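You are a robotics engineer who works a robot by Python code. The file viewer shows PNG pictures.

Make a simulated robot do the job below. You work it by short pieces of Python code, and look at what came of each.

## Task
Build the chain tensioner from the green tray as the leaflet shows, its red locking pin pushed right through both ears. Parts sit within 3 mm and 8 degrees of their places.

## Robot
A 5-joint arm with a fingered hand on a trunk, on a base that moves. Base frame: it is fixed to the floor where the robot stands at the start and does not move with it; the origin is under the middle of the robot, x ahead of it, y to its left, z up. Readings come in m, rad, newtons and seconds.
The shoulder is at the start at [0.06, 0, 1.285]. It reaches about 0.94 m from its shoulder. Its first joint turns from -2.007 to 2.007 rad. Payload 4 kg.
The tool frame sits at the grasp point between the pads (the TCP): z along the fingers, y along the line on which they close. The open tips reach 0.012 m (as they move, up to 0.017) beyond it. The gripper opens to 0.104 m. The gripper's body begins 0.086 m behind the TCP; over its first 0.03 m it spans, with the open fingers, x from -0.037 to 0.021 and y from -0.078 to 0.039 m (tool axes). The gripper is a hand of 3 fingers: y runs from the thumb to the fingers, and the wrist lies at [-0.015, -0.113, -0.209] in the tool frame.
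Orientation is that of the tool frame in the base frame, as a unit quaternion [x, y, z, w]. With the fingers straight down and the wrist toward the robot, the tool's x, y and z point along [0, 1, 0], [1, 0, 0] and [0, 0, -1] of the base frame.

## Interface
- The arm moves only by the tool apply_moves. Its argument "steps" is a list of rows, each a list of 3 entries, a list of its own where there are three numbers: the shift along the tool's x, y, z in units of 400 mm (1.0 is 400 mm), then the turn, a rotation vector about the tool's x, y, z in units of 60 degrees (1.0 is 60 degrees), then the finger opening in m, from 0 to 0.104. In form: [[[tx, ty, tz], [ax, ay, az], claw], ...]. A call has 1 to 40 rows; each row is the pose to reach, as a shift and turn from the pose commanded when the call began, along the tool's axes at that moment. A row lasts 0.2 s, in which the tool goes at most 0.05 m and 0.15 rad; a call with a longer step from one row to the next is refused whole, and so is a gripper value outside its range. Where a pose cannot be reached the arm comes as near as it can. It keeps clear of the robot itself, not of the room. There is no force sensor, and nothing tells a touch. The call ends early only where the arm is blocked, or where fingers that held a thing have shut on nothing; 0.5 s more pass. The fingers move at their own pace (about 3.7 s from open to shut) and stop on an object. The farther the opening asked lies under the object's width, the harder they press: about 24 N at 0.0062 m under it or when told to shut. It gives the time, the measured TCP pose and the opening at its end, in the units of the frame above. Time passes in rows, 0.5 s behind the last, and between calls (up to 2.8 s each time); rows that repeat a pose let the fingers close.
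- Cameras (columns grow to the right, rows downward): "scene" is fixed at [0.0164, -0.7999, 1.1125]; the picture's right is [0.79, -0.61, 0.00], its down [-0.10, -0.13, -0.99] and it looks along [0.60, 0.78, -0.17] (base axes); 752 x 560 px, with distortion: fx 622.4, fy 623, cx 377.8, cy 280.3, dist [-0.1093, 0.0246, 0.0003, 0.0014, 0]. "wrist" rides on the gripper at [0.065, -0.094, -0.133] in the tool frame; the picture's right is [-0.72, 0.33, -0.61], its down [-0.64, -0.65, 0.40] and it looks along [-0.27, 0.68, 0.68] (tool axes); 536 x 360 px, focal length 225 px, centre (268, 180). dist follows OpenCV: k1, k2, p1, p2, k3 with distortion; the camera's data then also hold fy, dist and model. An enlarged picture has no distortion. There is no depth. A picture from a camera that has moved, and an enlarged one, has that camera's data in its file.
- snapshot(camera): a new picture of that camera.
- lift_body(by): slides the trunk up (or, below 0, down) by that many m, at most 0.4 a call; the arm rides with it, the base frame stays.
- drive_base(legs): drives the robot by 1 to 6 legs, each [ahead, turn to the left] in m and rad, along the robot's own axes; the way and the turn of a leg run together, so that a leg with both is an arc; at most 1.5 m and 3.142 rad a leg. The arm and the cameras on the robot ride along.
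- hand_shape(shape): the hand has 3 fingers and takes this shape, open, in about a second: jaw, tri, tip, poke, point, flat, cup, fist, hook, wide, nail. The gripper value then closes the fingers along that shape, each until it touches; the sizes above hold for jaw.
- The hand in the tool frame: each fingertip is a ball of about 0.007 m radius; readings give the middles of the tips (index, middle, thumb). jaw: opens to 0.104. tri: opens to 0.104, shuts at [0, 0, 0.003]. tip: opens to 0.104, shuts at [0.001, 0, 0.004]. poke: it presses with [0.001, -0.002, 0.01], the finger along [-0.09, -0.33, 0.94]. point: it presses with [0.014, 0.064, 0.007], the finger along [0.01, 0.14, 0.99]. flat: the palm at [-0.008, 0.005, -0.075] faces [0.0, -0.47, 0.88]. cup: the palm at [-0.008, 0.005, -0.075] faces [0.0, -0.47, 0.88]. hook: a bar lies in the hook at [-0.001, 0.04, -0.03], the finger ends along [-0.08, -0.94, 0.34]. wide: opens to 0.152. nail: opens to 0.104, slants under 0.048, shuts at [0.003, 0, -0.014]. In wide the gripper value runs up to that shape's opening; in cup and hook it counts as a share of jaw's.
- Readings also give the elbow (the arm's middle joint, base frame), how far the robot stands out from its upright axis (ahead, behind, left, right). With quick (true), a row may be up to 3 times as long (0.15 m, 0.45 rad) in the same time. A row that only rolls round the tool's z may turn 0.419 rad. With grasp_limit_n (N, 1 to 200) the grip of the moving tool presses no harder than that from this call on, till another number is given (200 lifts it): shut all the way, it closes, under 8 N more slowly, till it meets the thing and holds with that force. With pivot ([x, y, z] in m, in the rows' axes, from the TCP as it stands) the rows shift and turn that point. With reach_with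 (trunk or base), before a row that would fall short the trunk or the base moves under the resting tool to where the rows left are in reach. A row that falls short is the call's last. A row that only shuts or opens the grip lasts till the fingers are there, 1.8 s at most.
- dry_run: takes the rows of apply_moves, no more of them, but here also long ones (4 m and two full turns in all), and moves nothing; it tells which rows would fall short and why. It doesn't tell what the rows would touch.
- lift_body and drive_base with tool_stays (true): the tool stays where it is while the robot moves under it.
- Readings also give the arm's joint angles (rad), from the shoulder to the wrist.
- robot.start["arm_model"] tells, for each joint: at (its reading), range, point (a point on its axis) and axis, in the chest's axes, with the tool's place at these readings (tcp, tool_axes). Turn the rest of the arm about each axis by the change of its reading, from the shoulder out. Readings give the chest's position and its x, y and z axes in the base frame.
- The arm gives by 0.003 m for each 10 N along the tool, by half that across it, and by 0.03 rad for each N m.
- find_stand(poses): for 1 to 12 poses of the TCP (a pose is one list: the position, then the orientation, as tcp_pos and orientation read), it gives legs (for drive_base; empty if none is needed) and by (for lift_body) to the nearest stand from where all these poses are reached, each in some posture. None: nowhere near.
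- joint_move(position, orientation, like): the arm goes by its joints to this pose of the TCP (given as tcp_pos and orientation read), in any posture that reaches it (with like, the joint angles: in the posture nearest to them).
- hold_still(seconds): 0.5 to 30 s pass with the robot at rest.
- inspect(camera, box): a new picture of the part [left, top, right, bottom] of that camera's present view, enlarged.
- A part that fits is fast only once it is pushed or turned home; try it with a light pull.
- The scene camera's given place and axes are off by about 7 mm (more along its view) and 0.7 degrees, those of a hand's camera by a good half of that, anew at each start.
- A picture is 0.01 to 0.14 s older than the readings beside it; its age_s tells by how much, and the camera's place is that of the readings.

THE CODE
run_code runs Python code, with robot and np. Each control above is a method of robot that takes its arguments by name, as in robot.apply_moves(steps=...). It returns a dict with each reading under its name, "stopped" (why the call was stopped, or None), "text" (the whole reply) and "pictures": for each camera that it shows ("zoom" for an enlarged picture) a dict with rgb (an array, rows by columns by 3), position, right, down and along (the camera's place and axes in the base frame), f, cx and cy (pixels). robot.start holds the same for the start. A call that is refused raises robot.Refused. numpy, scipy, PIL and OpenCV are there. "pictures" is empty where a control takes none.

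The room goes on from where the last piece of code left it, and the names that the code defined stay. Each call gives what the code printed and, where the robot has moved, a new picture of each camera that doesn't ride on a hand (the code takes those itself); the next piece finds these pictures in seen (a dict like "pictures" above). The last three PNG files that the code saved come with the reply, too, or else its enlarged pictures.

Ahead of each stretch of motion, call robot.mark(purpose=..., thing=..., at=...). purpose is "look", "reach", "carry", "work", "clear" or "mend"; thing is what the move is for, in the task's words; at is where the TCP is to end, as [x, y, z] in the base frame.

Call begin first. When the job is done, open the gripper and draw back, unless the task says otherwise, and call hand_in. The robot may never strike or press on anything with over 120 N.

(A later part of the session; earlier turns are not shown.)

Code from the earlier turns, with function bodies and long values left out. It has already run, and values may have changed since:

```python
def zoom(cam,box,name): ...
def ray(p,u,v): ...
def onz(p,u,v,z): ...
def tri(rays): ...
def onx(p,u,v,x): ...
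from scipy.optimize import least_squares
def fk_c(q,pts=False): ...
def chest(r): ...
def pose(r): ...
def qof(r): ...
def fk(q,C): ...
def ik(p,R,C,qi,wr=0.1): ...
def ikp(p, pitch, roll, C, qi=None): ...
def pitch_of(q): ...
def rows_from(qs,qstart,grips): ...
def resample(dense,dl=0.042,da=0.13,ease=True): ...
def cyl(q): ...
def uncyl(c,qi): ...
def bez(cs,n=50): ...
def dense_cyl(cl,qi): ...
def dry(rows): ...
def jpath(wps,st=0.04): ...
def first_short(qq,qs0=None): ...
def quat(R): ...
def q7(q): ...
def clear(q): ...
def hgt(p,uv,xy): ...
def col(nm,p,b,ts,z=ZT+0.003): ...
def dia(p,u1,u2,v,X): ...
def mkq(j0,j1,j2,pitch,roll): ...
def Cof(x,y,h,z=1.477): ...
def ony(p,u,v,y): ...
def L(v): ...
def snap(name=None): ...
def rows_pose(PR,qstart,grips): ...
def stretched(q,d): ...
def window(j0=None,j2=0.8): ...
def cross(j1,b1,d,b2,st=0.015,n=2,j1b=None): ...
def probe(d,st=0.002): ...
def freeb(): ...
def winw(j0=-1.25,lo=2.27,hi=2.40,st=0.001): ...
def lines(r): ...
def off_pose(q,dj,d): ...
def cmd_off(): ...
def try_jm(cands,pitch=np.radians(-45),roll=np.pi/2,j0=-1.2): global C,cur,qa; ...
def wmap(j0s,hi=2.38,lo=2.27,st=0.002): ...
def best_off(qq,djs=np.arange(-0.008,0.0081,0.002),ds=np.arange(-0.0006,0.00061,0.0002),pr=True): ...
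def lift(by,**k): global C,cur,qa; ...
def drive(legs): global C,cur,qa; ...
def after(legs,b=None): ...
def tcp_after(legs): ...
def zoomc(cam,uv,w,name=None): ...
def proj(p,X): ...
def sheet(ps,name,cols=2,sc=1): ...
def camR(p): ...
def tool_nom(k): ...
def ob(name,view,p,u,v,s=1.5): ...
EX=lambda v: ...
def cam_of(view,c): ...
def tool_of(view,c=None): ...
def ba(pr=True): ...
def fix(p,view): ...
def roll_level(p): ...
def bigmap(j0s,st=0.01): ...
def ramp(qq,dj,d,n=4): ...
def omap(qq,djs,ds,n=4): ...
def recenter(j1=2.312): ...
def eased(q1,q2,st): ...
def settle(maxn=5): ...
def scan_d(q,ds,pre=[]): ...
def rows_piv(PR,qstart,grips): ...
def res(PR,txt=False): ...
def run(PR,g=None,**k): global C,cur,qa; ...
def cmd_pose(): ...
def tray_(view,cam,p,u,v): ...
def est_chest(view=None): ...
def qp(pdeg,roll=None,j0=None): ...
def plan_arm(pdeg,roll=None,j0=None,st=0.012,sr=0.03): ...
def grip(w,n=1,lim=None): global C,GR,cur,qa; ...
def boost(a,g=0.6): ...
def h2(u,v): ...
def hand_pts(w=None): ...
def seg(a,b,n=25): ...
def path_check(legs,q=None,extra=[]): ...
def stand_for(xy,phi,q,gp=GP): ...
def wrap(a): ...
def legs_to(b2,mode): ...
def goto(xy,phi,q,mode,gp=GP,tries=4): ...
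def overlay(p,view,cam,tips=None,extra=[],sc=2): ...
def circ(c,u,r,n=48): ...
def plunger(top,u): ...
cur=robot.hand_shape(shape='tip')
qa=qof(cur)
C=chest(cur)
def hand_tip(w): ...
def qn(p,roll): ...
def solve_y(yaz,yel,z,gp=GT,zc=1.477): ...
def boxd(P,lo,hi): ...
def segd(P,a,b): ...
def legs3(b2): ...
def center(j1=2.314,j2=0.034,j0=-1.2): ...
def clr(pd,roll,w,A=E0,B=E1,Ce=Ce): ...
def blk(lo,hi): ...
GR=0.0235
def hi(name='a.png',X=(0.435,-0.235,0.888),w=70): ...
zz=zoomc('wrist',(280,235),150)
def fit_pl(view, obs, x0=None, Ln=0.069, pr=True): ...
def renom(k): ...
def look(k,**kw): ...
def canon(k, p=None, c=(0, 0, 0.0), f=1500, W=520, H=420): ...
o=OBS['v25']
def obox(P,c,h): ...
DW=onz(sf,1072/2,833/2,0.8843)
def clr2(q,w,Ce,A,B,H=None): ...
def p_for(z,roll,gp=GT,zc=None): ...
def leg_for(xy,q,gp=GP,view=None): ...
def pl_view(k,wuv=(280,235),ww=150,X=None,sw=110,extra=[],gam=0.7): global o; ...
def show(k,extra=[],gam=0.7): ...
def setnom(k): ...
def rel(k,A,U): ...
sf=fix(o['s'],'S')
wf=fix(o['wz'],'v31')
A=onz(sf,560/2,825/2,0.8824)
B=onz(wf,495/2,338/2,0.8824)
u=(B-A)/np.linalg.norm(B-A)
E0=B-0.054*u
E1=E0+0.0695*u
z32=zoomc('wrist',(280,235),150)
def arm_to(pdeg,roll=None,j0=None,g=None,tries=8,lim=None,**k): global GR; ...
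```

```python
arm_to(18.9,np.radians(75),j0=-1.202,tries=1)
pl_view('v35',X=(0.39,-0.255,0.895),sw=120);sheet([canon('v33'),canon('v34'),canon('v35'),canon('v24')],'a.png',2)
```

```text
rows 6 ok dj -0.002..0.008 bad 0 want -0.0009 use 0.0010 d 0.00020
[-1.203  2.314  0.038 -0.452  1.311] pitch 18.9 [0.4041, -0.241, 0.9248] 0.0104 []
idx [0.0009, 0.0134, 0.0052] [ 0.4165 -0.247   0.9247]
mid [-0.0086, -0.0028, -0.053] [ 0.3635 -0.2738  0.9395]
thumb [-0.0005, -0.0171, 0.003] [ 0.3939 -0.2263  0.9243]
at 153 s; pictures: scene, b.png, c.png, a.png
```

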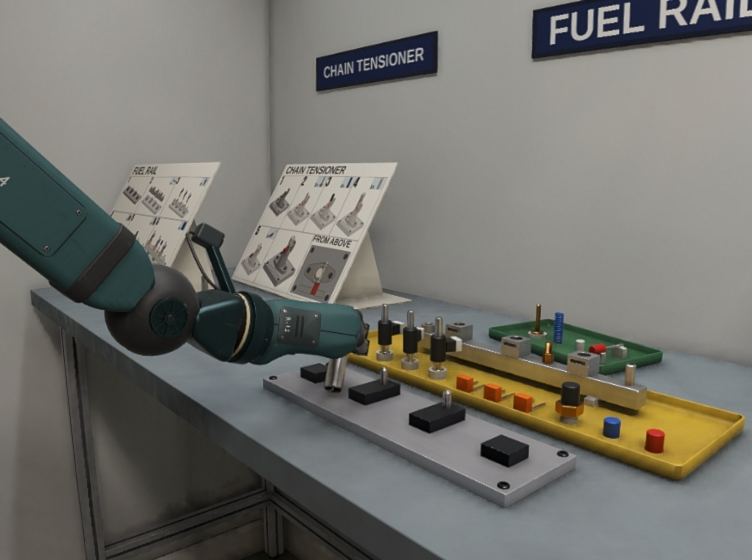

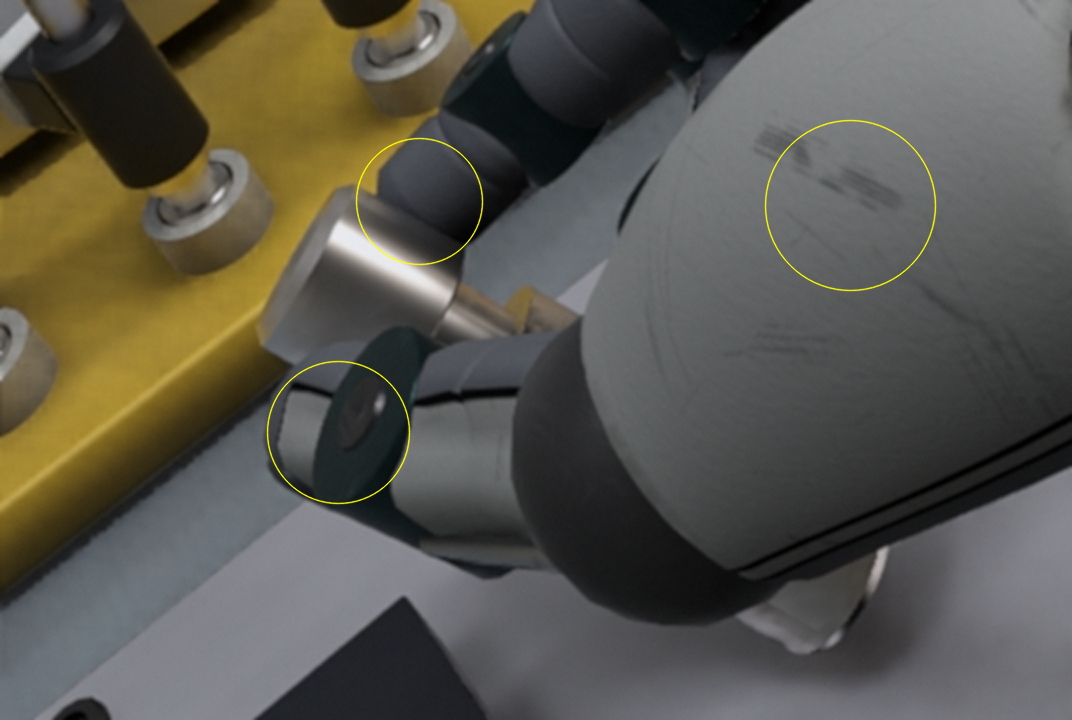

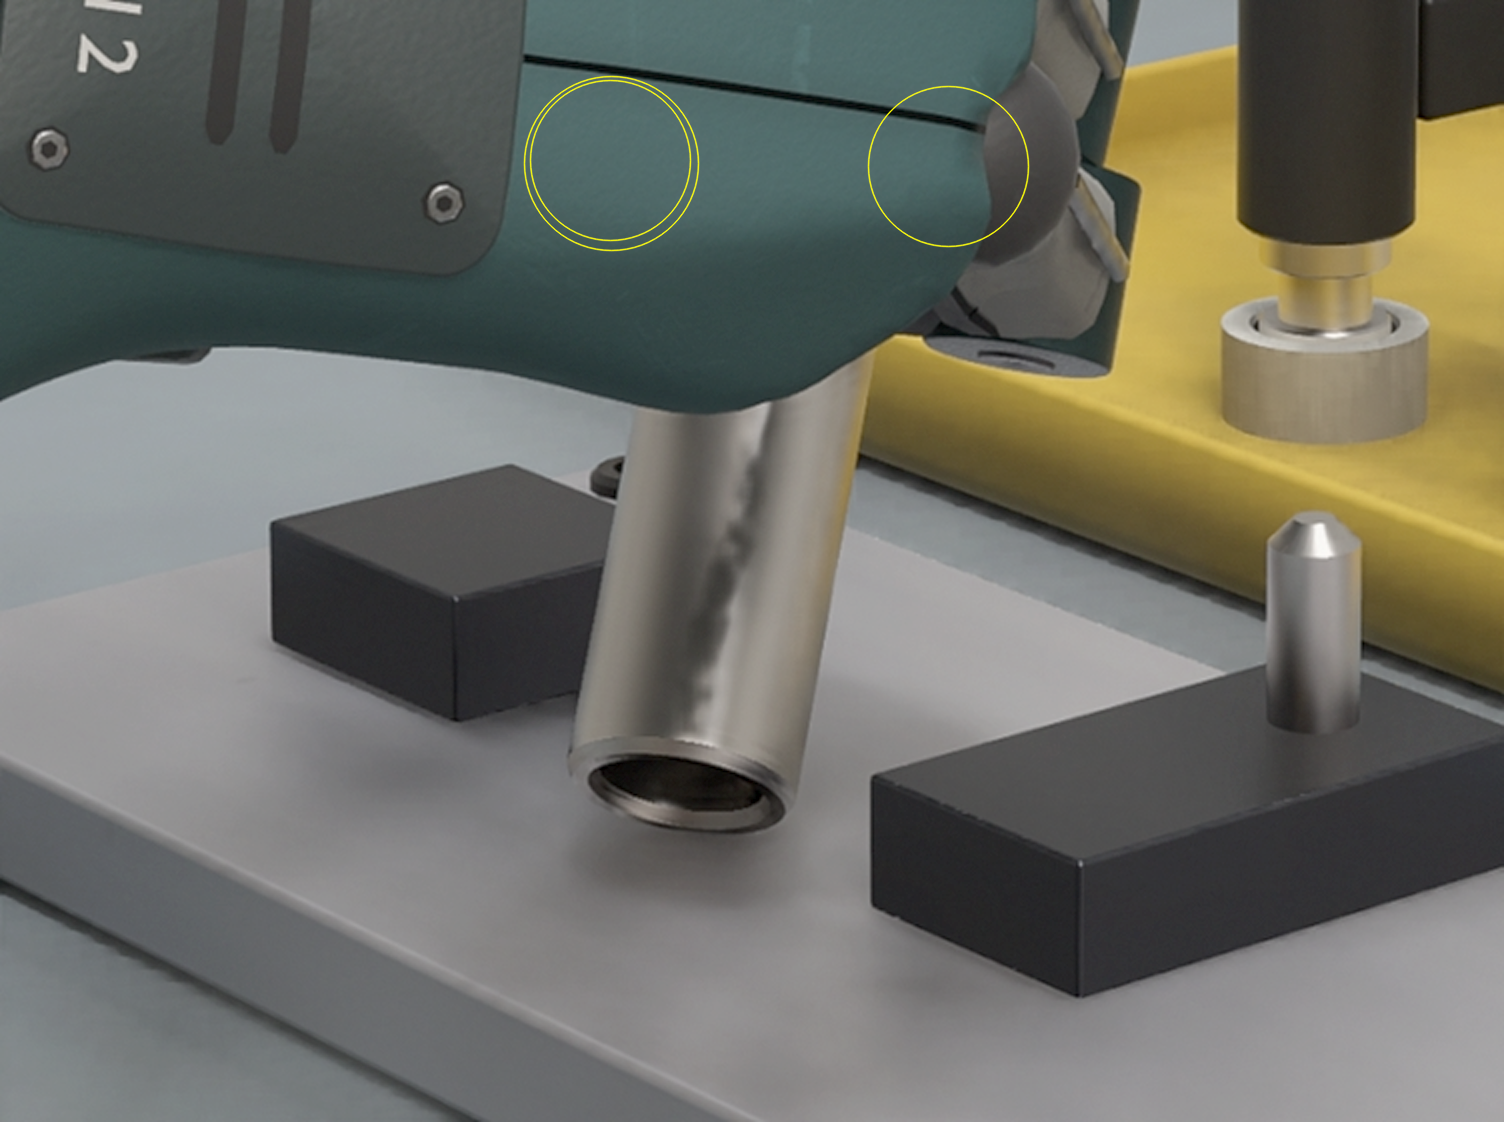

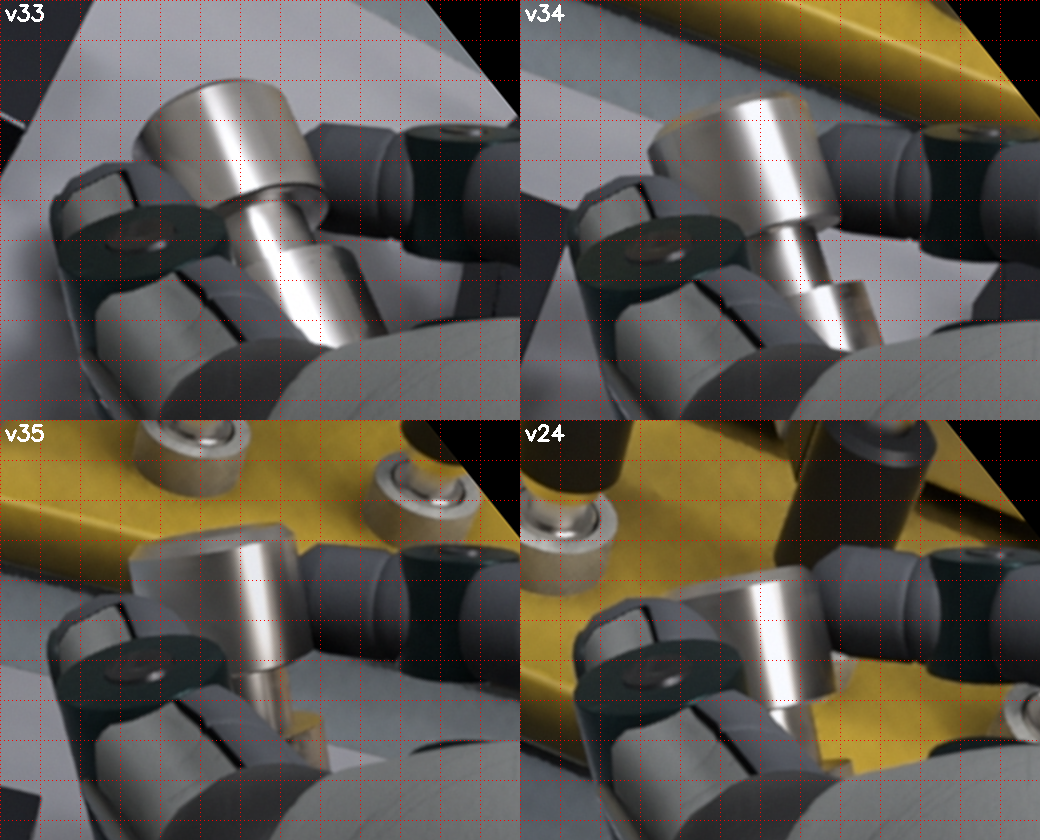

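```python
T,U=fit_pl('v35',[('s',686,790,'c',.0695,0),('s',634,412,'s',0,.01),('s',572,745,'s',0,.01),('s',868,360,'s',0,.01),('s',800,785,'s',0,.01),('s',690,832,'r',.0695,.009),('s',680,742,'r',.0685,.01),
 ('w',885,560,'r',.0685,.0098),('w',838,640,'r',.0685,.0098),('w',740,618,'s',0,.01),('w',795,652,'s',0,.01),('w',540,290,'s',0,.01),('w',365,195,'s',0,.01),('w',270,352,'s',0,.01),('w',460,283,'r',.0155,.01),('w',435,330,'r',.0155,.01),('w',299,254,'c',0,0)],[0.41,-0.23,0.93,0.6,0.5],Ln=0.0695)
show('v35',plunger(T,U))
```

```text
res [ 0.02 -0.13 -0.27 -0.03  0.07 -0.37 -0.13  0.41  0.22  0.07  0.04 -0.22  0.03  0.01 -0.53 -0.14  0.07  0.33 -0.23 -0.38 -0.31]
top [ 0.4115 -0.2323  0.9317] bottom [ 0.3777 -0.2623  0.8788] az 41.6 el 49.5 lowest 0.8726553603024053
tool: top [ 0.0098 -0.0008  0.0081] axis [0.9575 0.0119 0.2881]
  tip along -0.0092 off 0.0002 side 0.0143
  tip along -0.0115 off 0.0019 side -0.0162
at 153 s; pictures: b.png, c.png
```

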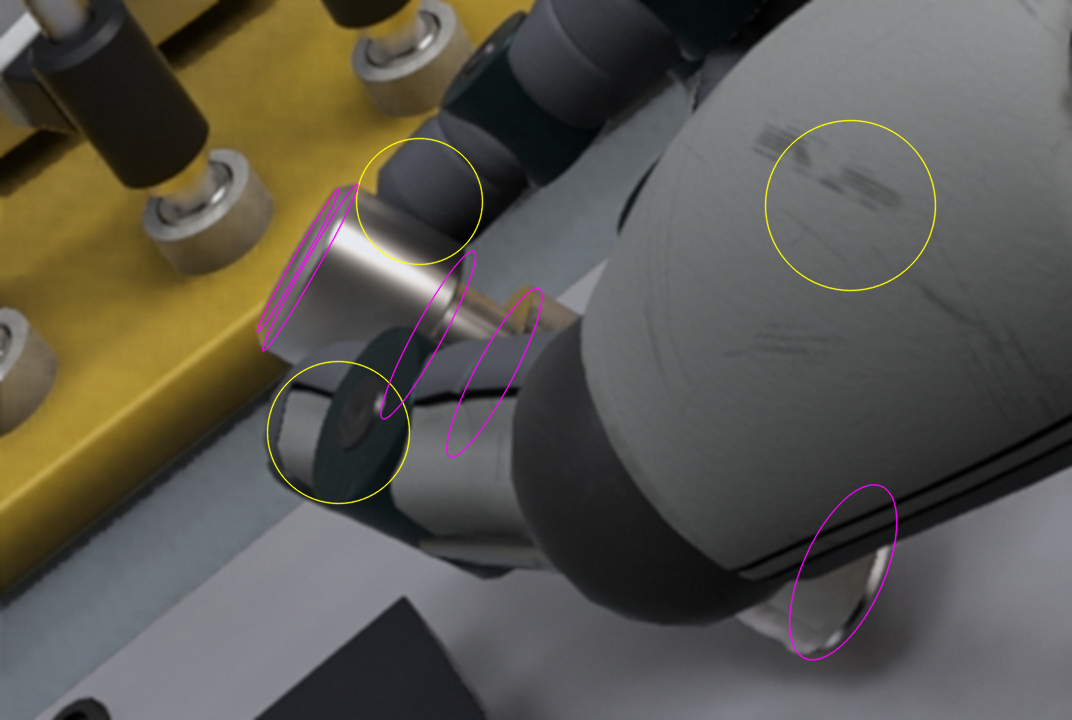

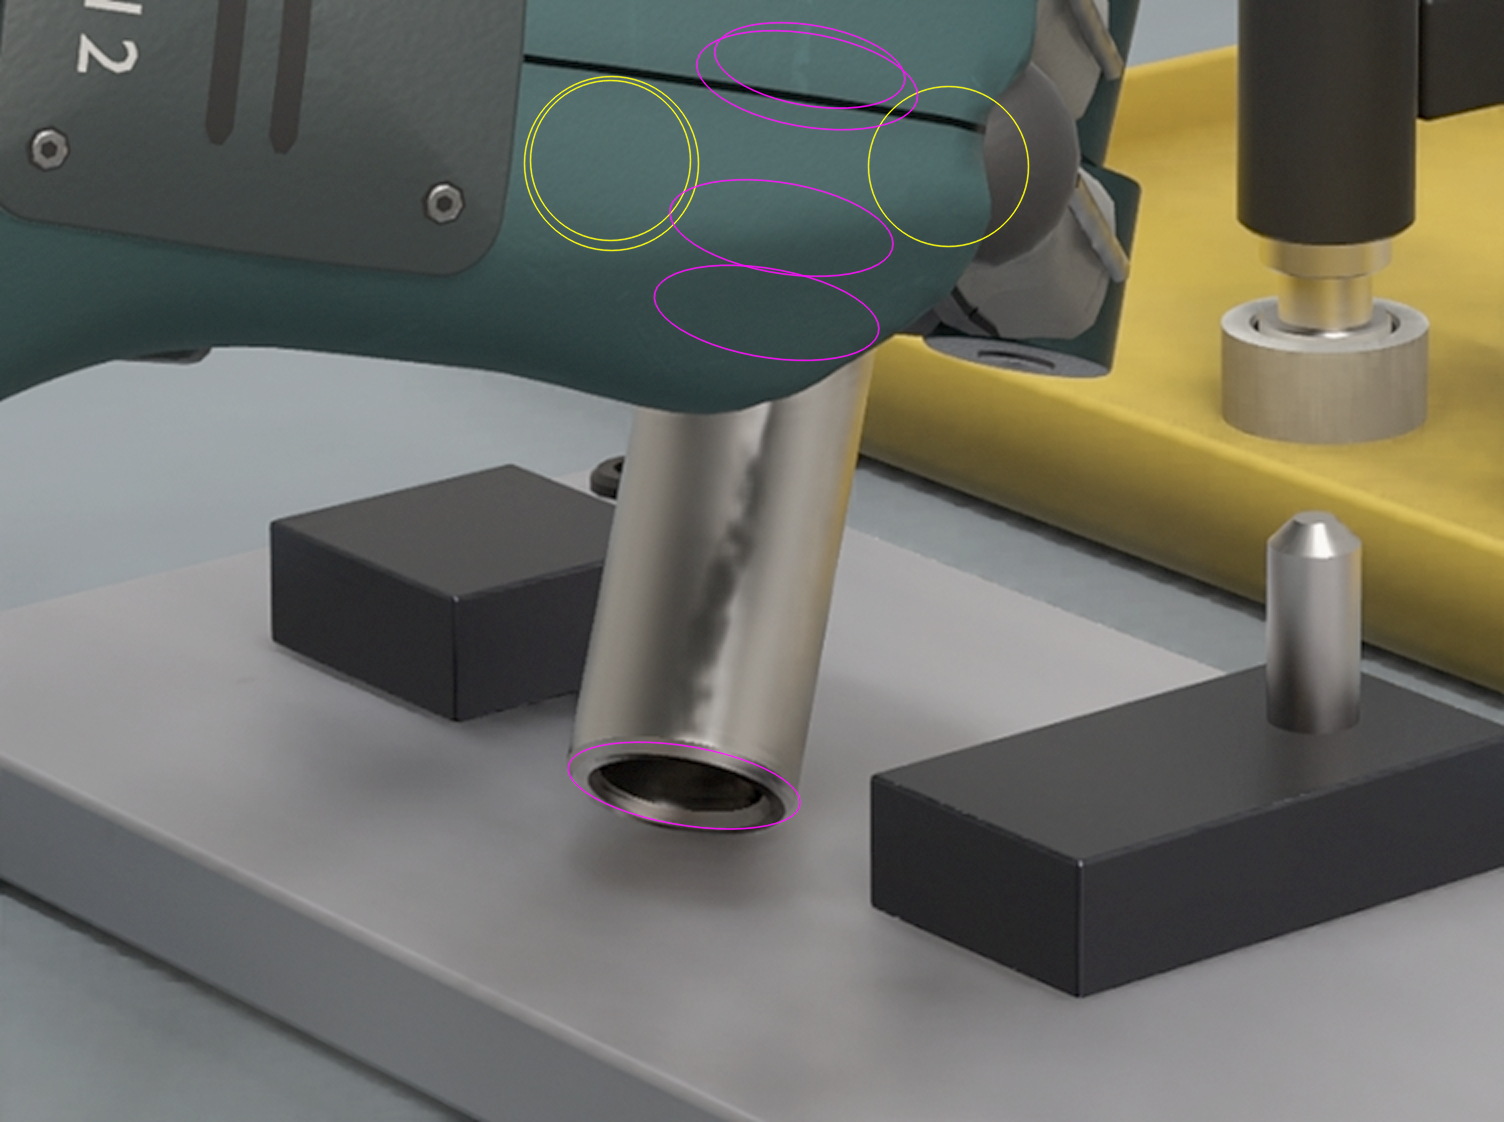

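```python
arm_to(16.8,np.radians(77),j0=-1.2,tries=1,st=0.006)
pl_view('v36',X=(0.39,-0.255,0.895),sw=120,wuv=(270,250));sheet([canon('v33'),canon('v34'),canon('v35'),canon('v36')],'a.png',2)
```

```text
rows 6 ok dj -0.003..0.010 bad 0 want -0.0020 use 0.0000 d -0.00012
[-1.197  2.309  0.049 -0.492  1.342] pitch 16.9 [0.4071, -0.2426, 0.9348] 0.0104 []
idx [0.0009, 0.0134, 0.0052] [ 0.4194 -0.2495  0.9333]
mid [-0.0086, -0.0028, -0.053] [ 0.3657 -0.276   0.9455]
thumb [-0.0005, -0.0171, 0.003] [ 0.3972 -0.2285  0.9328]
at 154 s; pictures: scene, b.png, c.png, a.png
```

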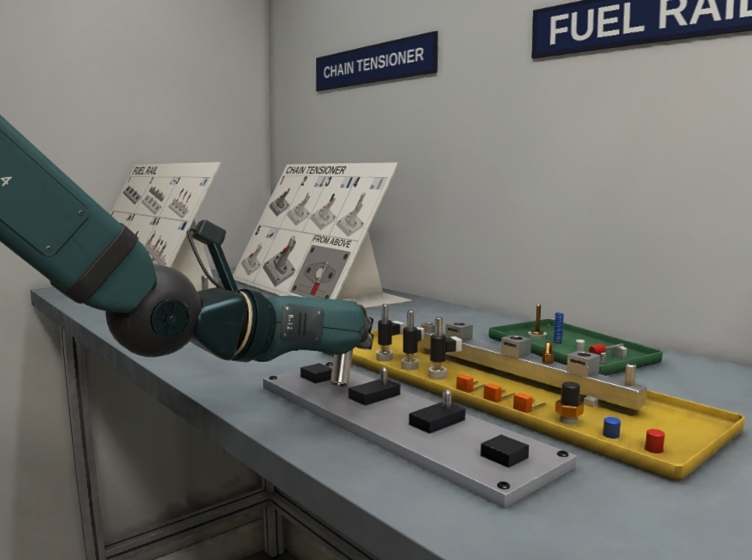

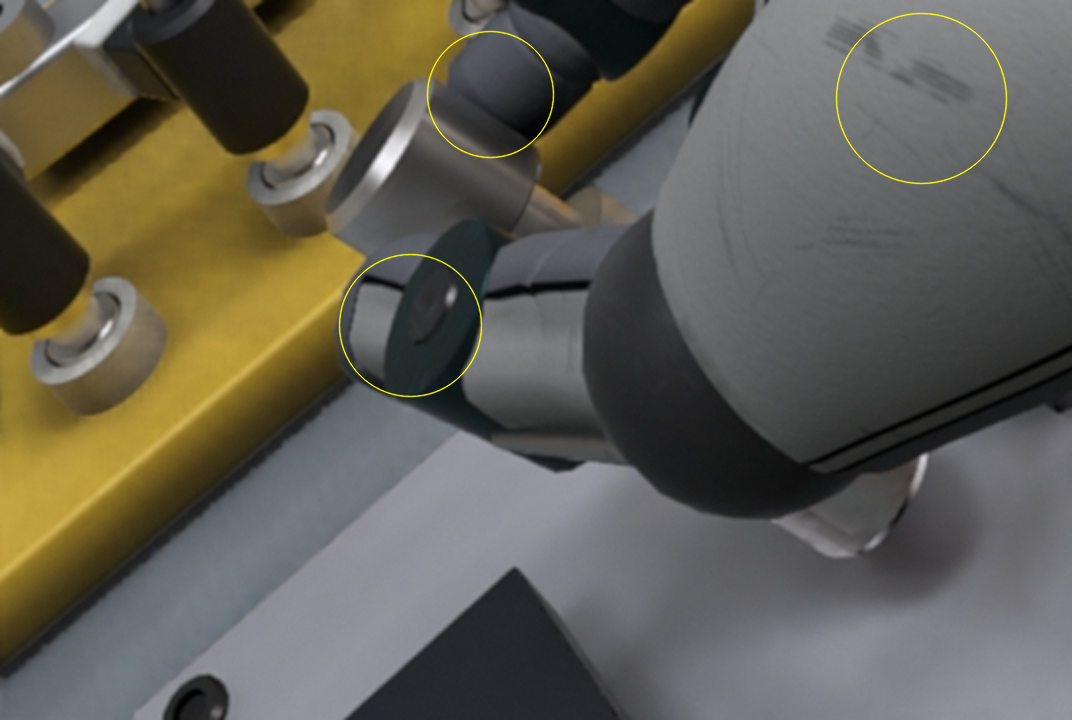

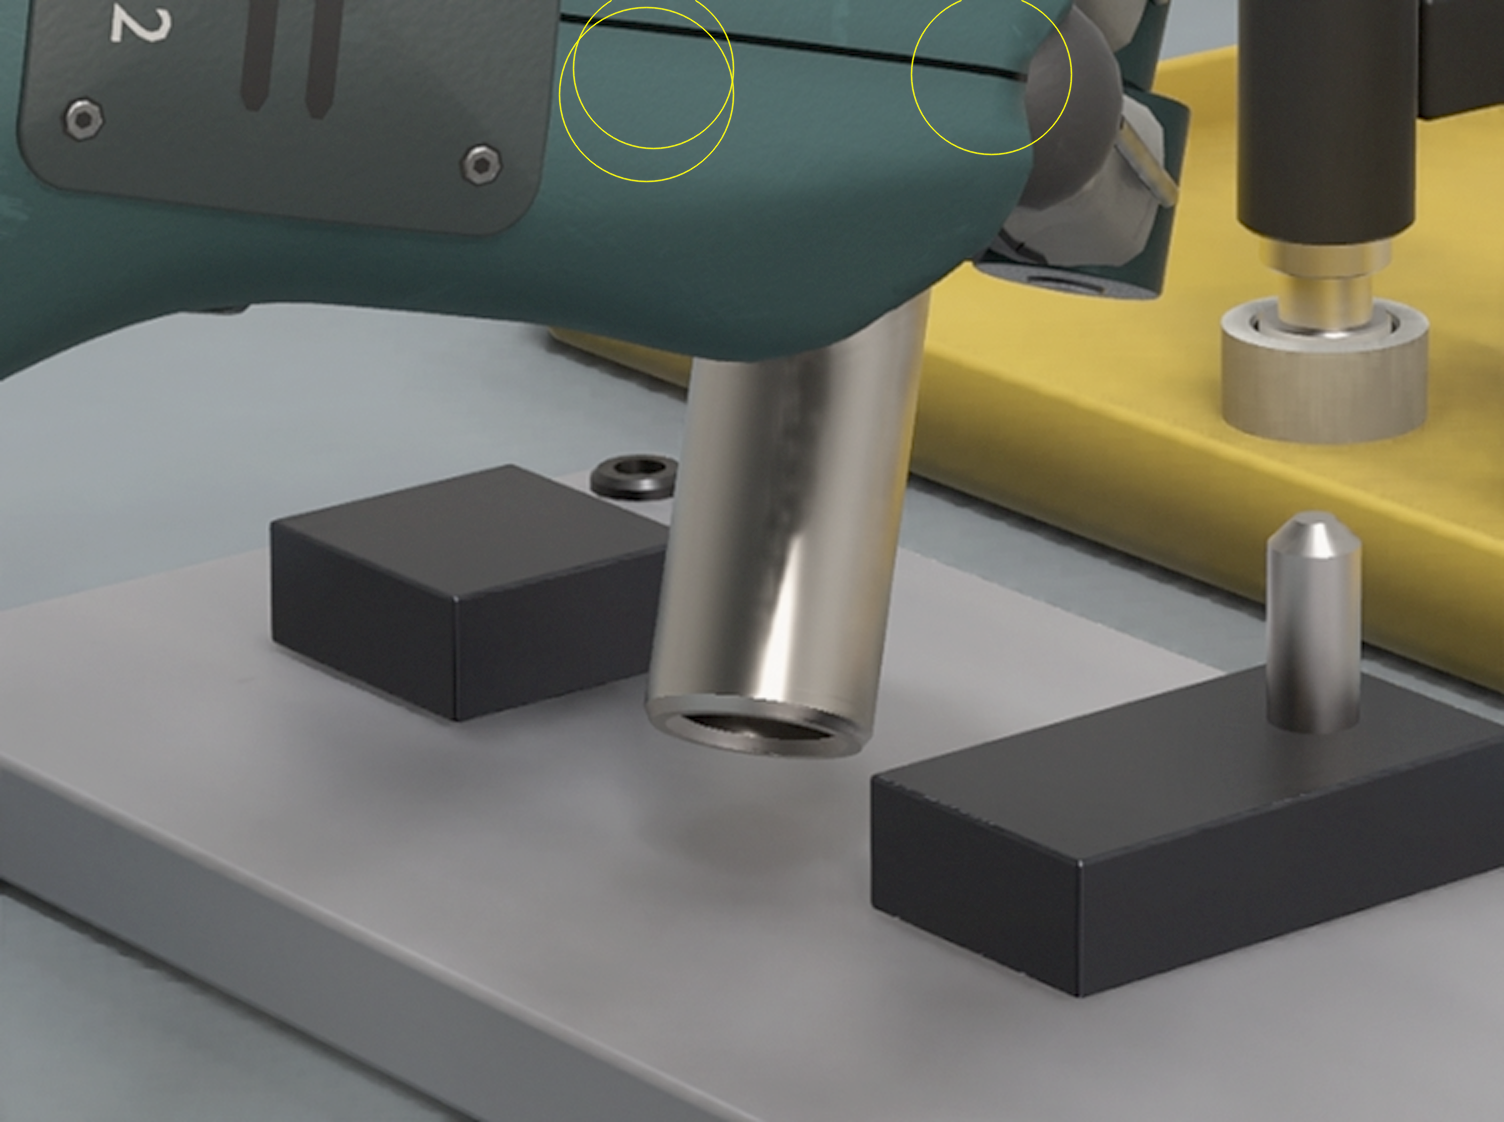

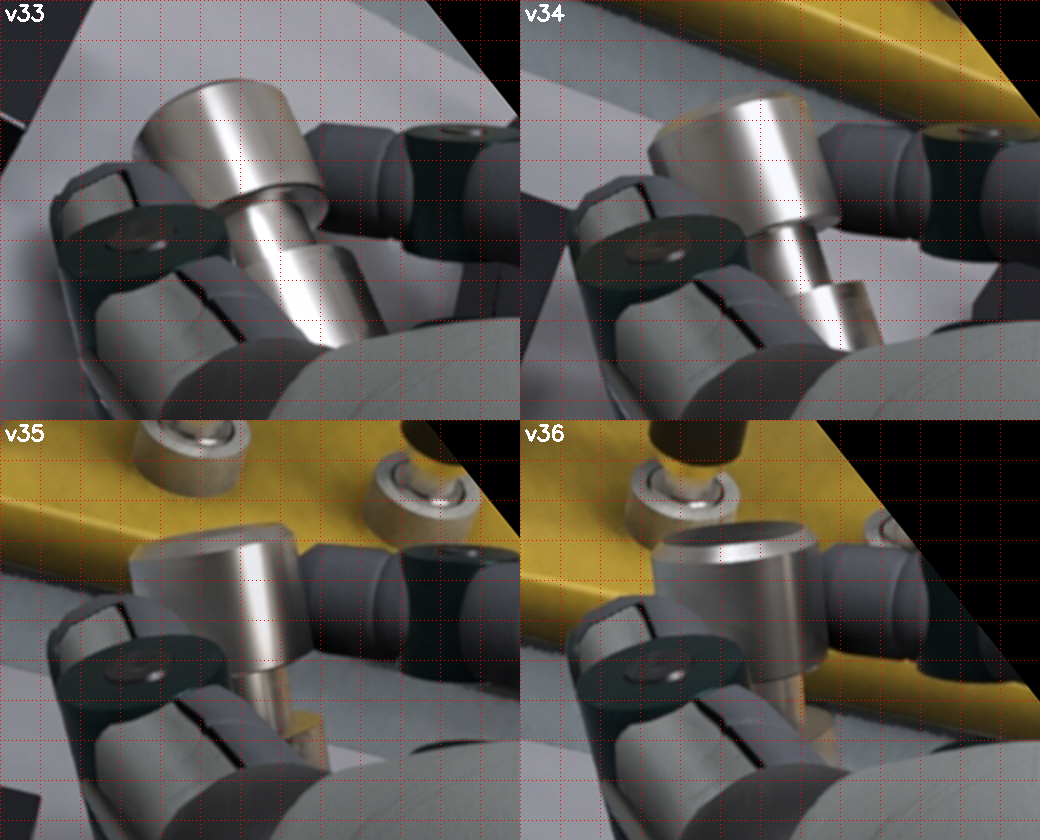

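```python
grip(0.0,2,1.6)
pl_view('v37',X=(0.39,-0.255,0.895),sw=120,wuv=(270,245));sheet([canon('v34'),canon('v35'),canon('v36'),canon('v37')],'a.png',2)
```

```text
grip 0.01 [[0.0001, 0.0125, 0.0052], [-0.0084, -0.0028, -0.0525], [-0.0005, -0.0171, 0.003]] [-1.199  2.311  0.044 -0.489  1.342] [0.4076, -0.2424, 0.9358] [] 154.6
idx [0.0001, 0.0125, 0.0052] [ 0.4188 -0.2486  0.933 ]
mid [-0.0084, -0.0028, -0.0525] [ 0.3663 -0.2752  0.946 ]
thumb [-0.0005, -0.0171, 0.003] [ 0.3974 -0.2281  0.9333]
at 155 s; pictures: scene, b.png, c.png, a.png
```

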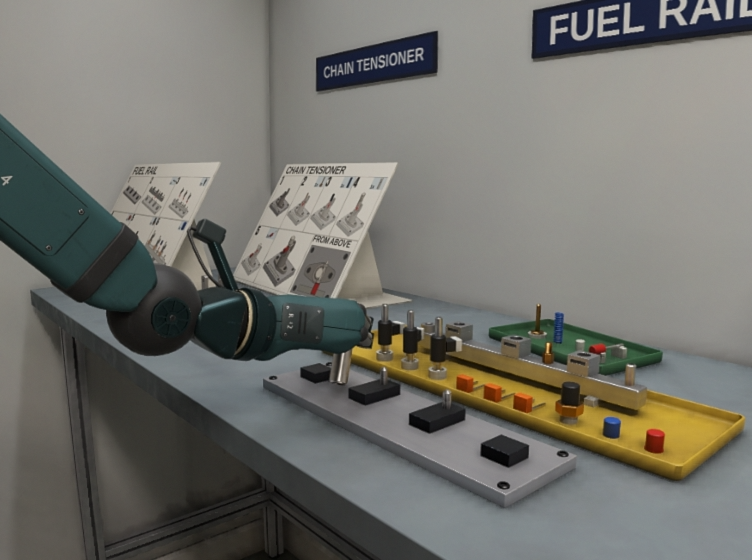

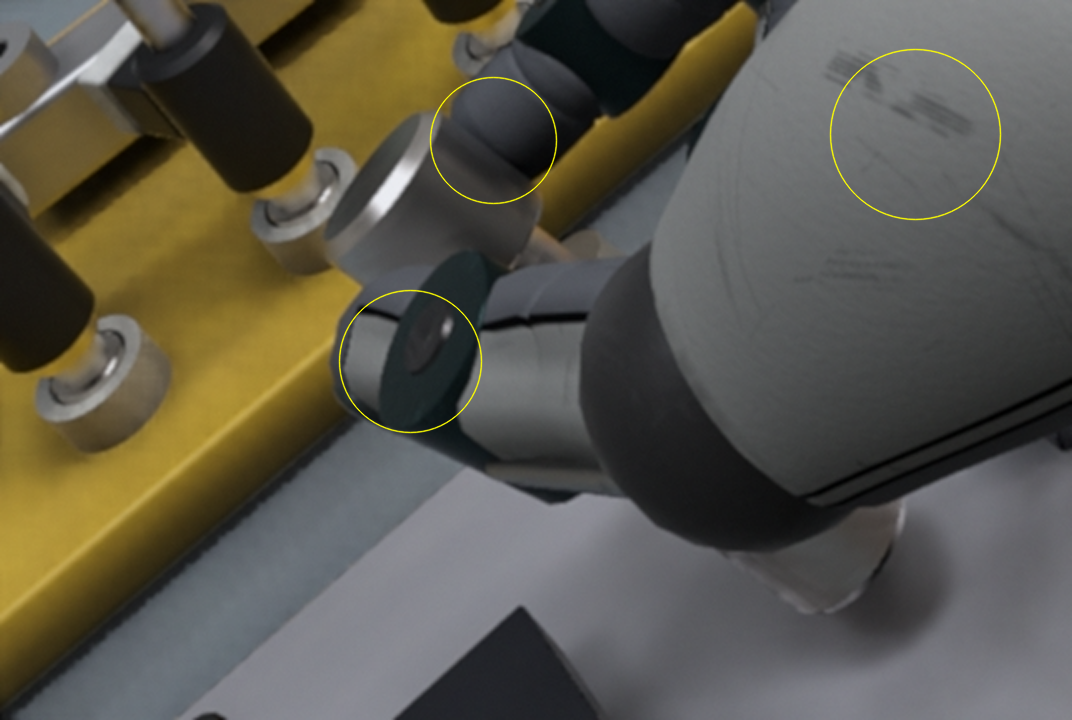

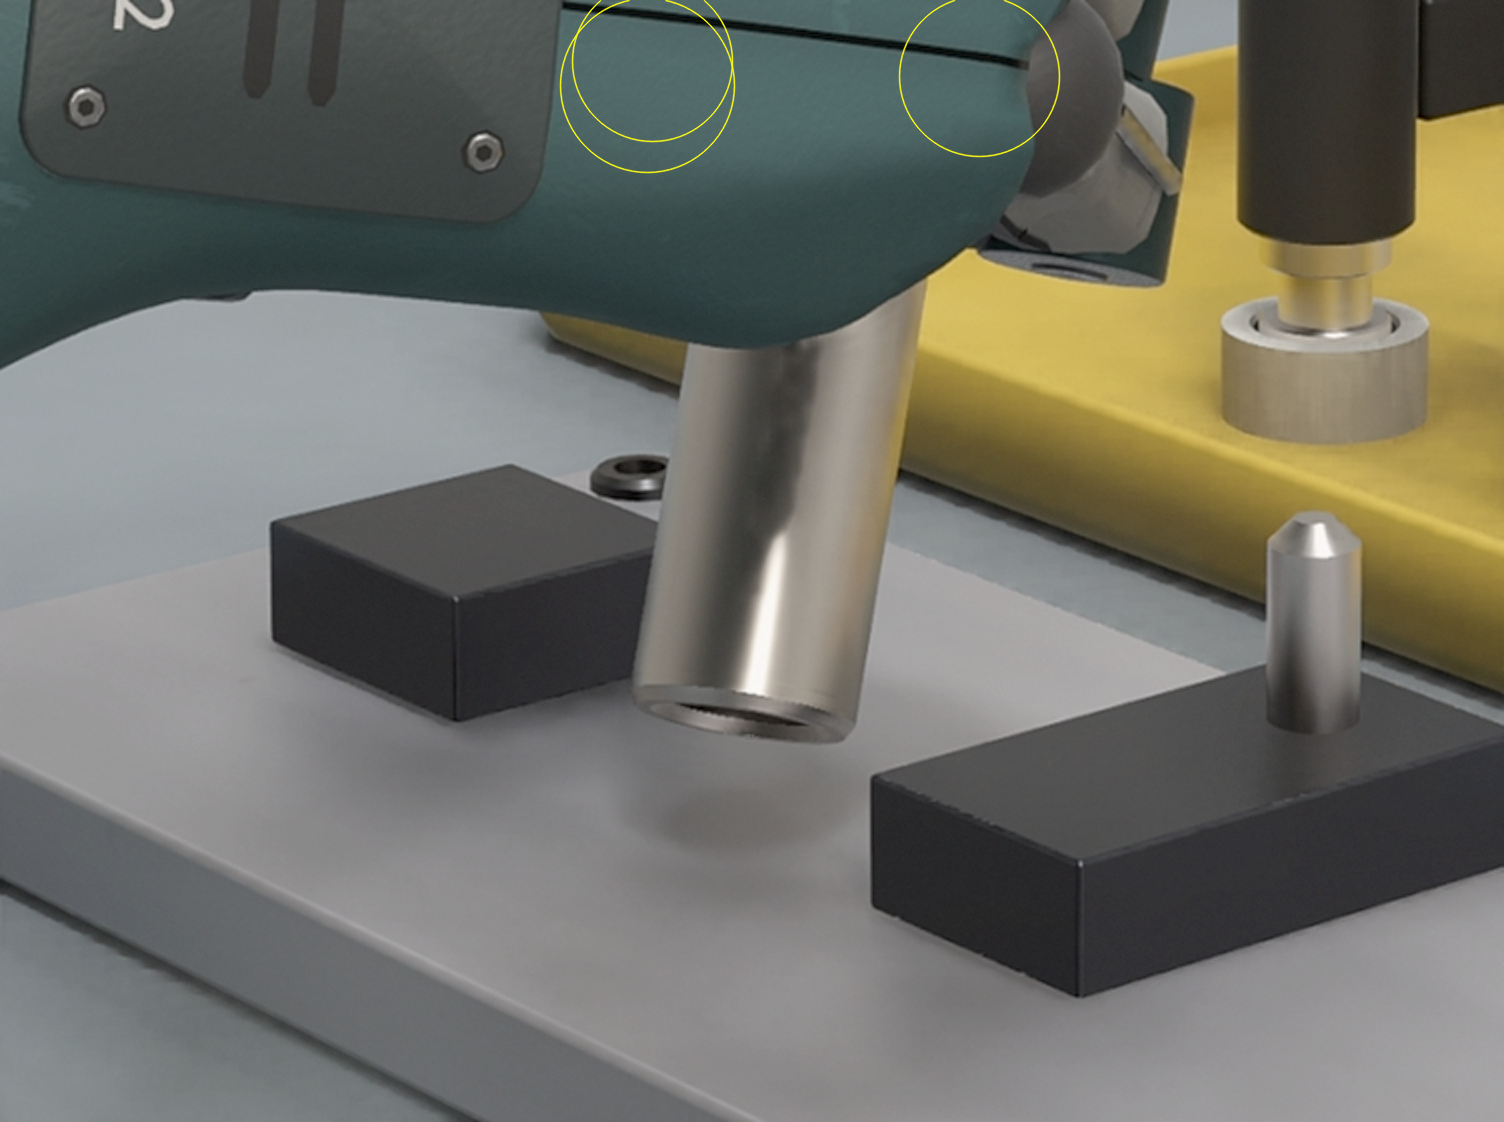

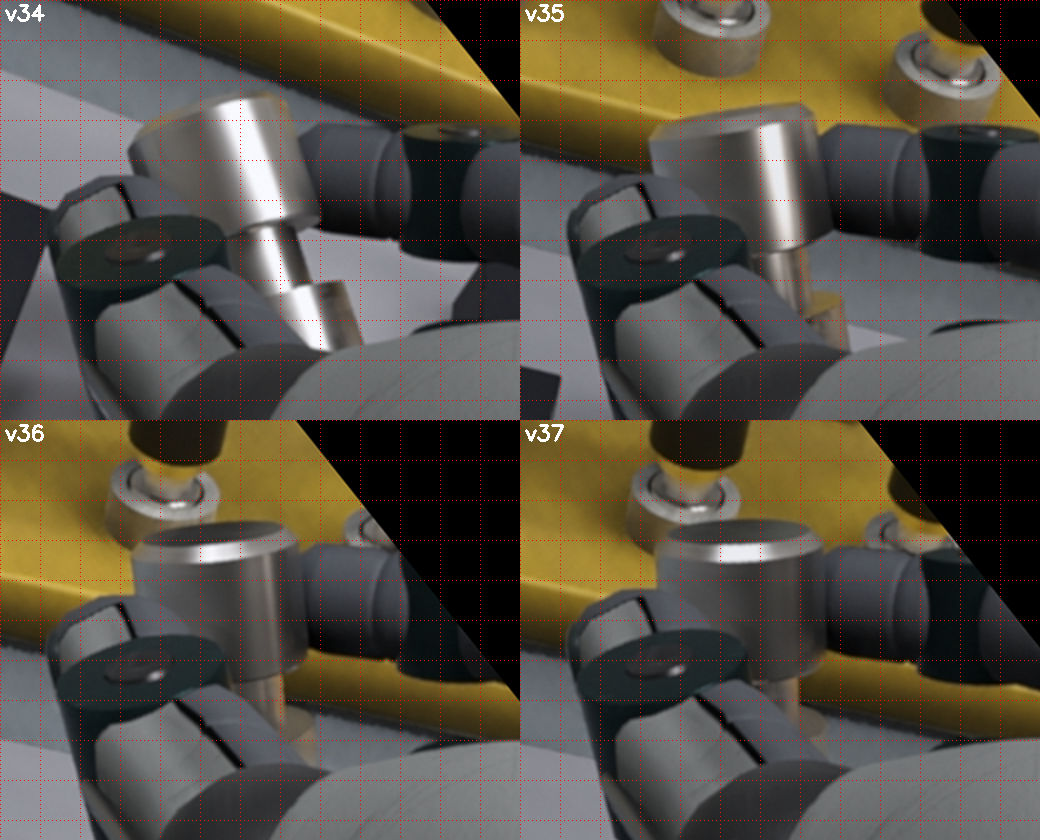

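```python
T6,U6=fit_pl('v36',[('s',758,732,'c',.0695,0),('s',692,362,'s',0,.01),('s',646,700,'s',0,.01),('s',929,295,'s',0,.01),('s',874,730,'s',0,.01),('s',760,755,'r',.0695,.009),('s',760,698,'r',.0685,.01),
 ('w',926,465,'r',.0685,.0098),('w',885,538,'r',.0685,.0098),('w',778,524,'s',0,.01),('w',825,555,'s',0,.01),('w',610,195,'s',0,.01),('w',435,84,'s',0,.01),('w',340,240,'s',0,.01),('w',538,180,'r',.0155,.01),('w',520,222,'r',.0155,.01),('w',369,146,'c',0,0)],[0.41,-0.23,0.93,0.4,0.4],Ln=0.0695)
T,U=fit_pl('v37',[('s',744,720,'c',.0695,0),('s',687,345,'s',0,.01),('s',633,688,'s',0,.01),('s',924,290,'s',0,.01),('s',858,722,'s',0,.01),('s',745,738,'r',.0695,.009),('s',745,691,'r',.0685,.01),
 ('w',904,515,'r',.0685,.0098),('w',860,592,'r',.0685,.0098),('w',725,556,'s',0,.01),('w',800,610,'s',0,.01),('w',605,238,'s',0,.01),('w',438,115,'s',0,.01),('w',342,272,'s',0,.01),('w',540,218,'r',.0155,.01),('w',518,258,'r',.0155,.01),('w',369,175,'c',0,0)],[0.41,-0.23,0.93,0.4,0.4],Ln=0.0695)
show('v37',plunger(T,U))
pt,Rt=tool_of('v37');Tt,Ut=Rt.T@(T-pt),Rt.T@U;Ce=est_chest('v37')
for pd in (12,8,4,0,-3):
    rl=least_squares(lambda r:(fk(qp(pd,r[0]),Ce)[1]@Ut)[:2],[1.5]).x[0];p,R=fk(qp(pd,rl),Ce);Bm=p+R@(Tt-0.0695*Ut);dz=0.8726-Bm[2]
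    H=hand_tip(0.015);P=p+H[:,:3]@R.T+[0,0,dz]
    print(pd,'roll %.1f tilt %.1f'%(np.degrees(rl),np.degrees(np.arccos((R@Ut)[2]))),Bm,'trunk %.4f'%dz,'lowest',(P[-6:,2]-H[-6:,3]).round(3),P[-6:,0].round(3),'dowel %.4f'%(segd(P,DW,DW+[0,0,0.0155])-H[:,3]-0.004).min())
```

```text
res [ 0.1  -0.16 -0.2   0.01 -0.15  0.03  0.19  0.05  0.19  0.35  0.42  0.16  0.25  0.02 -0.4  -0.26  0.05  0.13  0.01 -0.5  -0.01]
top [ 0.4149 -0.2353  0.9402] bottom [ 0.3874 -0.2592  0.881 ] az 40.9 el 58.4 lowest 0.8760549471147229
tool: top [ 0.0096 -0.0002  0.0084] axis [0.9837 0.0074 0.1798]
  tip along -0.0090 off 0.0016 side 0.0137
  tip along -0.0110 off 0.0035 side -0.0168
res [ 0.24 -0.26 -0.25 -0.14 -0.17  0.23  0.11  0.02  0.56  0.3   0.51  0.29  0.26 -0.12 -0.39 -0.22  0.41  0.2   0.02 -0.31  0.01]
top [ 0.4149 -0.2353  0.9417] bottom [ 0.3886 -0.2551  0.8805] az 36.9 el 61.7 lowest 0.876032022606617
tool: top [0.0104 0.     0.0076] axis [0.9917 0.0399 0.1219]
  tip along -0.0100 off 0.0011 side 0.0129
  tip along -0.0120 off 0.0033 side -0.0167
12 roll 92.4 tilt 19.0 [ 0.3989 -0.242   0.9075] trunk -0.0349 lowest [0.906 0.91  0.914 0.922 0.916 0.911] [0.354 0.321 0.294 0.182 0.221 0.25 ] dowel 0.0104
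8 roll 92.4 tilt 15.0 [ 0.4046 -0.2417  0.923 ] trunk -0.0504 lowest [0.902 0.904 0.907 0.907 0.903 0.901] [0.355 0.322 0.295 0.182 0.222 0.251] dowel 0.0092
4 roll 92.4 tilt 11.0 [ 0.4092 -0.2415  0.9389] trunk -0.0663 lowest [0.898 0.898 0.899 0.891 0.89  0.89 ] [0.356 0.323 0.296 0.182 0.222 0.252] dowel 0.0085
0 roll 92.4 tilt 7.0 [ 0.4127 -0.2413  0.955 ] trunk -0.0824 lowest [0.894 0.892 0.89  0.875 0.876 0.878] [0.356 0.323 0.296 0.182 0.222 0.252] dowel 0.0083
-3 roll 92.4 tilt 4.0 [ 0.4145 -0.2412  0.9673] trunk -0.0947 lowest [0.891 0.887 0.884 0.862 0.866 0.87 ] [0.356 0.322 0.296 0.182 0.222 0.252] dowel 0.0084
at 155 s; pictures: b.png, c.png
```

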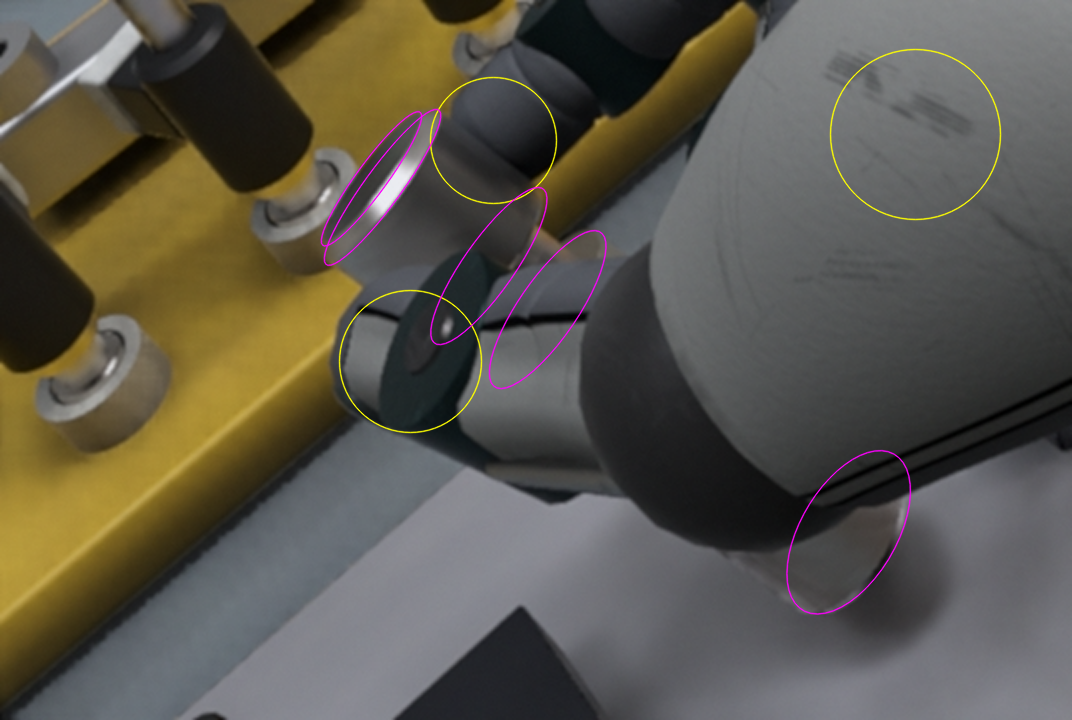

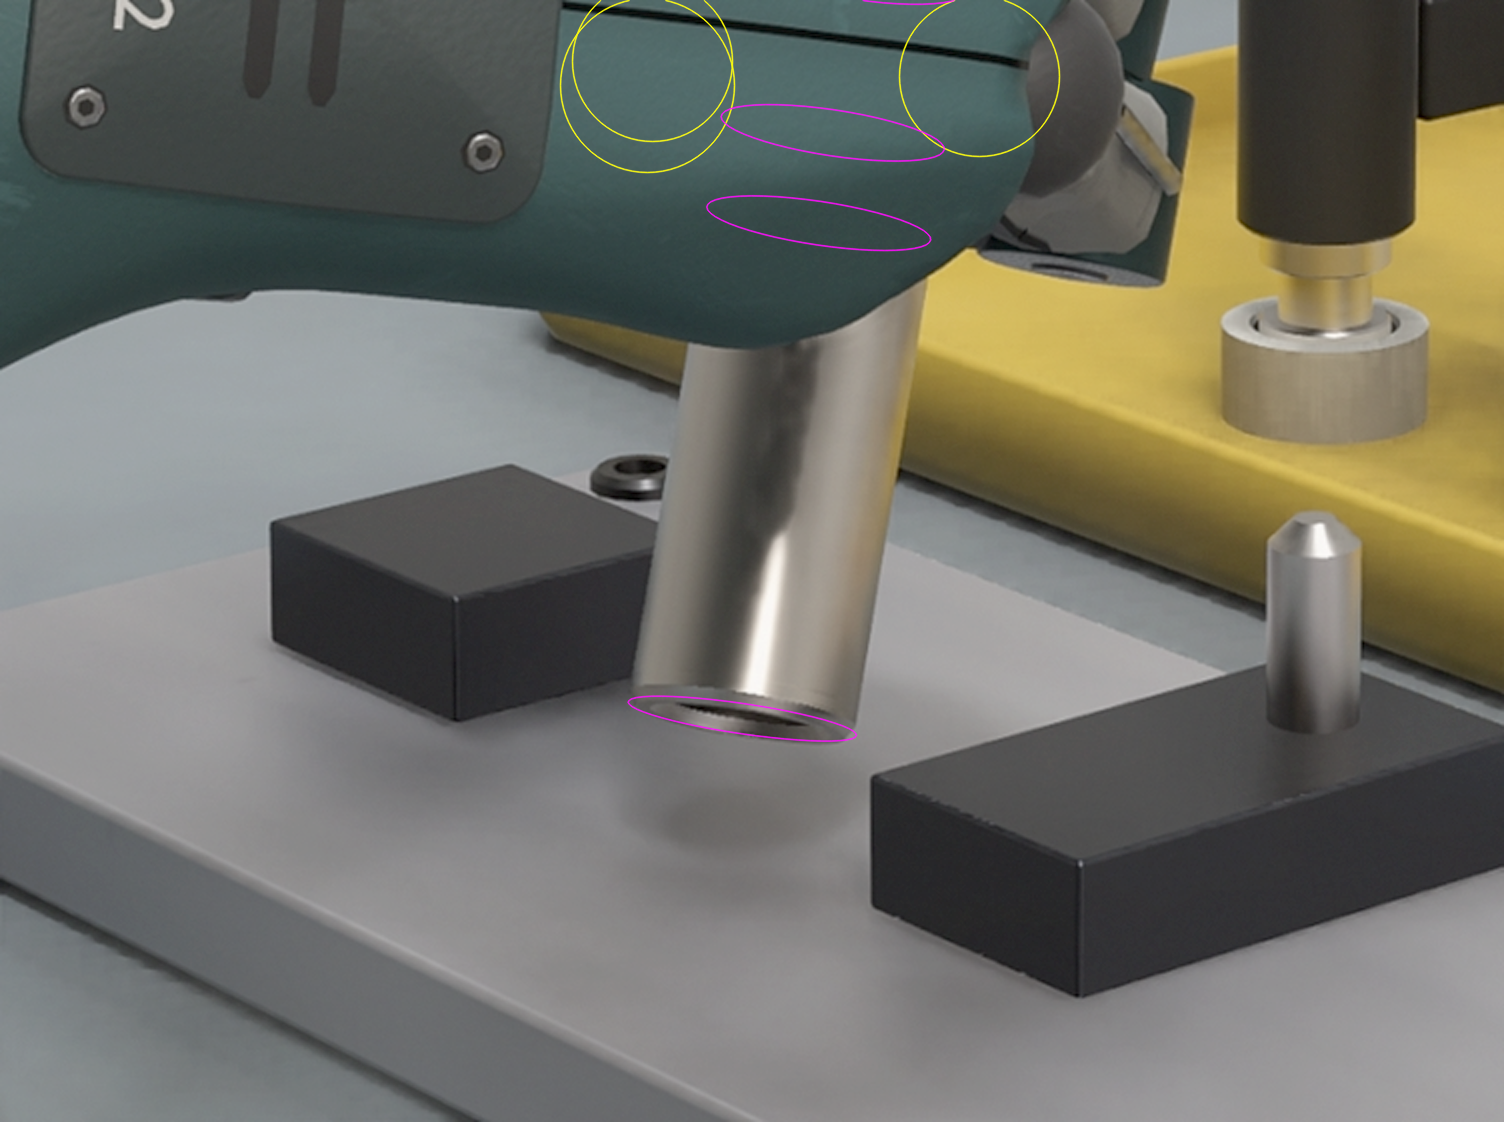

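```python
robot.mark(purpose='mend',thing='plunger',at=[0.414,-0.24,0.932])
ok=arm_to(8.5,np.radians(85),tries=2,lim=2.5)
if cur['gripper_width']>0.006:
    p,R=fk(qa,C);Bm=p+R@(Tt-0.0695*Ut);print(Bm)
    lift(-(Bm[2]-0.8726-0.011))
pl_view('v38',X=(0.40,-0.25,0.895),sw=120,wuv=(270,245));sheet([canon('v35'),canon('v36'),canon('v37'),canon('v38')],'a.png',2)
```

```text
rows 13 ok dj -0.003..0.010 bad 0 want -0.0021 use 0.0000 d -0.00031
[-1.199  2.309  0.047 -0.545  1.396] pitch 13.8 [0.4111, -0.2426, 0.9491] 0.0122 ["out of reach, approached as far as the arm can: row 6 (row 6: the arm would meet the robot's body; short by 0.003 m and 0.017 rad)"]
  rows 8 ok dj -0.004..0.005 bad 0 want -0.0016 use -0.0010 d -0.00040
[-1.199  2.318  0.028 -0.63   1.491] pitch 8.3 [0.4153, -0.2427, 0.9749] 0.0122 []
[ 0.4047 -0.2474  0.9177]
lift -0.03411431245525677 [-1.199  2.313  0.038 -0.637  1.491] [0.4154, -0.2436, 0.9418] [-0.3437, -0.2637, 1.4429] [-0.956, 0.034] []
idx [-0.0001, 0.013, 0.0041] [ 0.426  -0.2505  0.9407]
mid [-0.0084, -0.0028, -0.0525] [ 0.3721 -0.2754  0.942 ]
thumb [0.0008, -0.0167, 0.0023] [ 0.4055 -0.2289  0.9426]
at 159 s; pictures: scene, b.png, c.png, a.png
```

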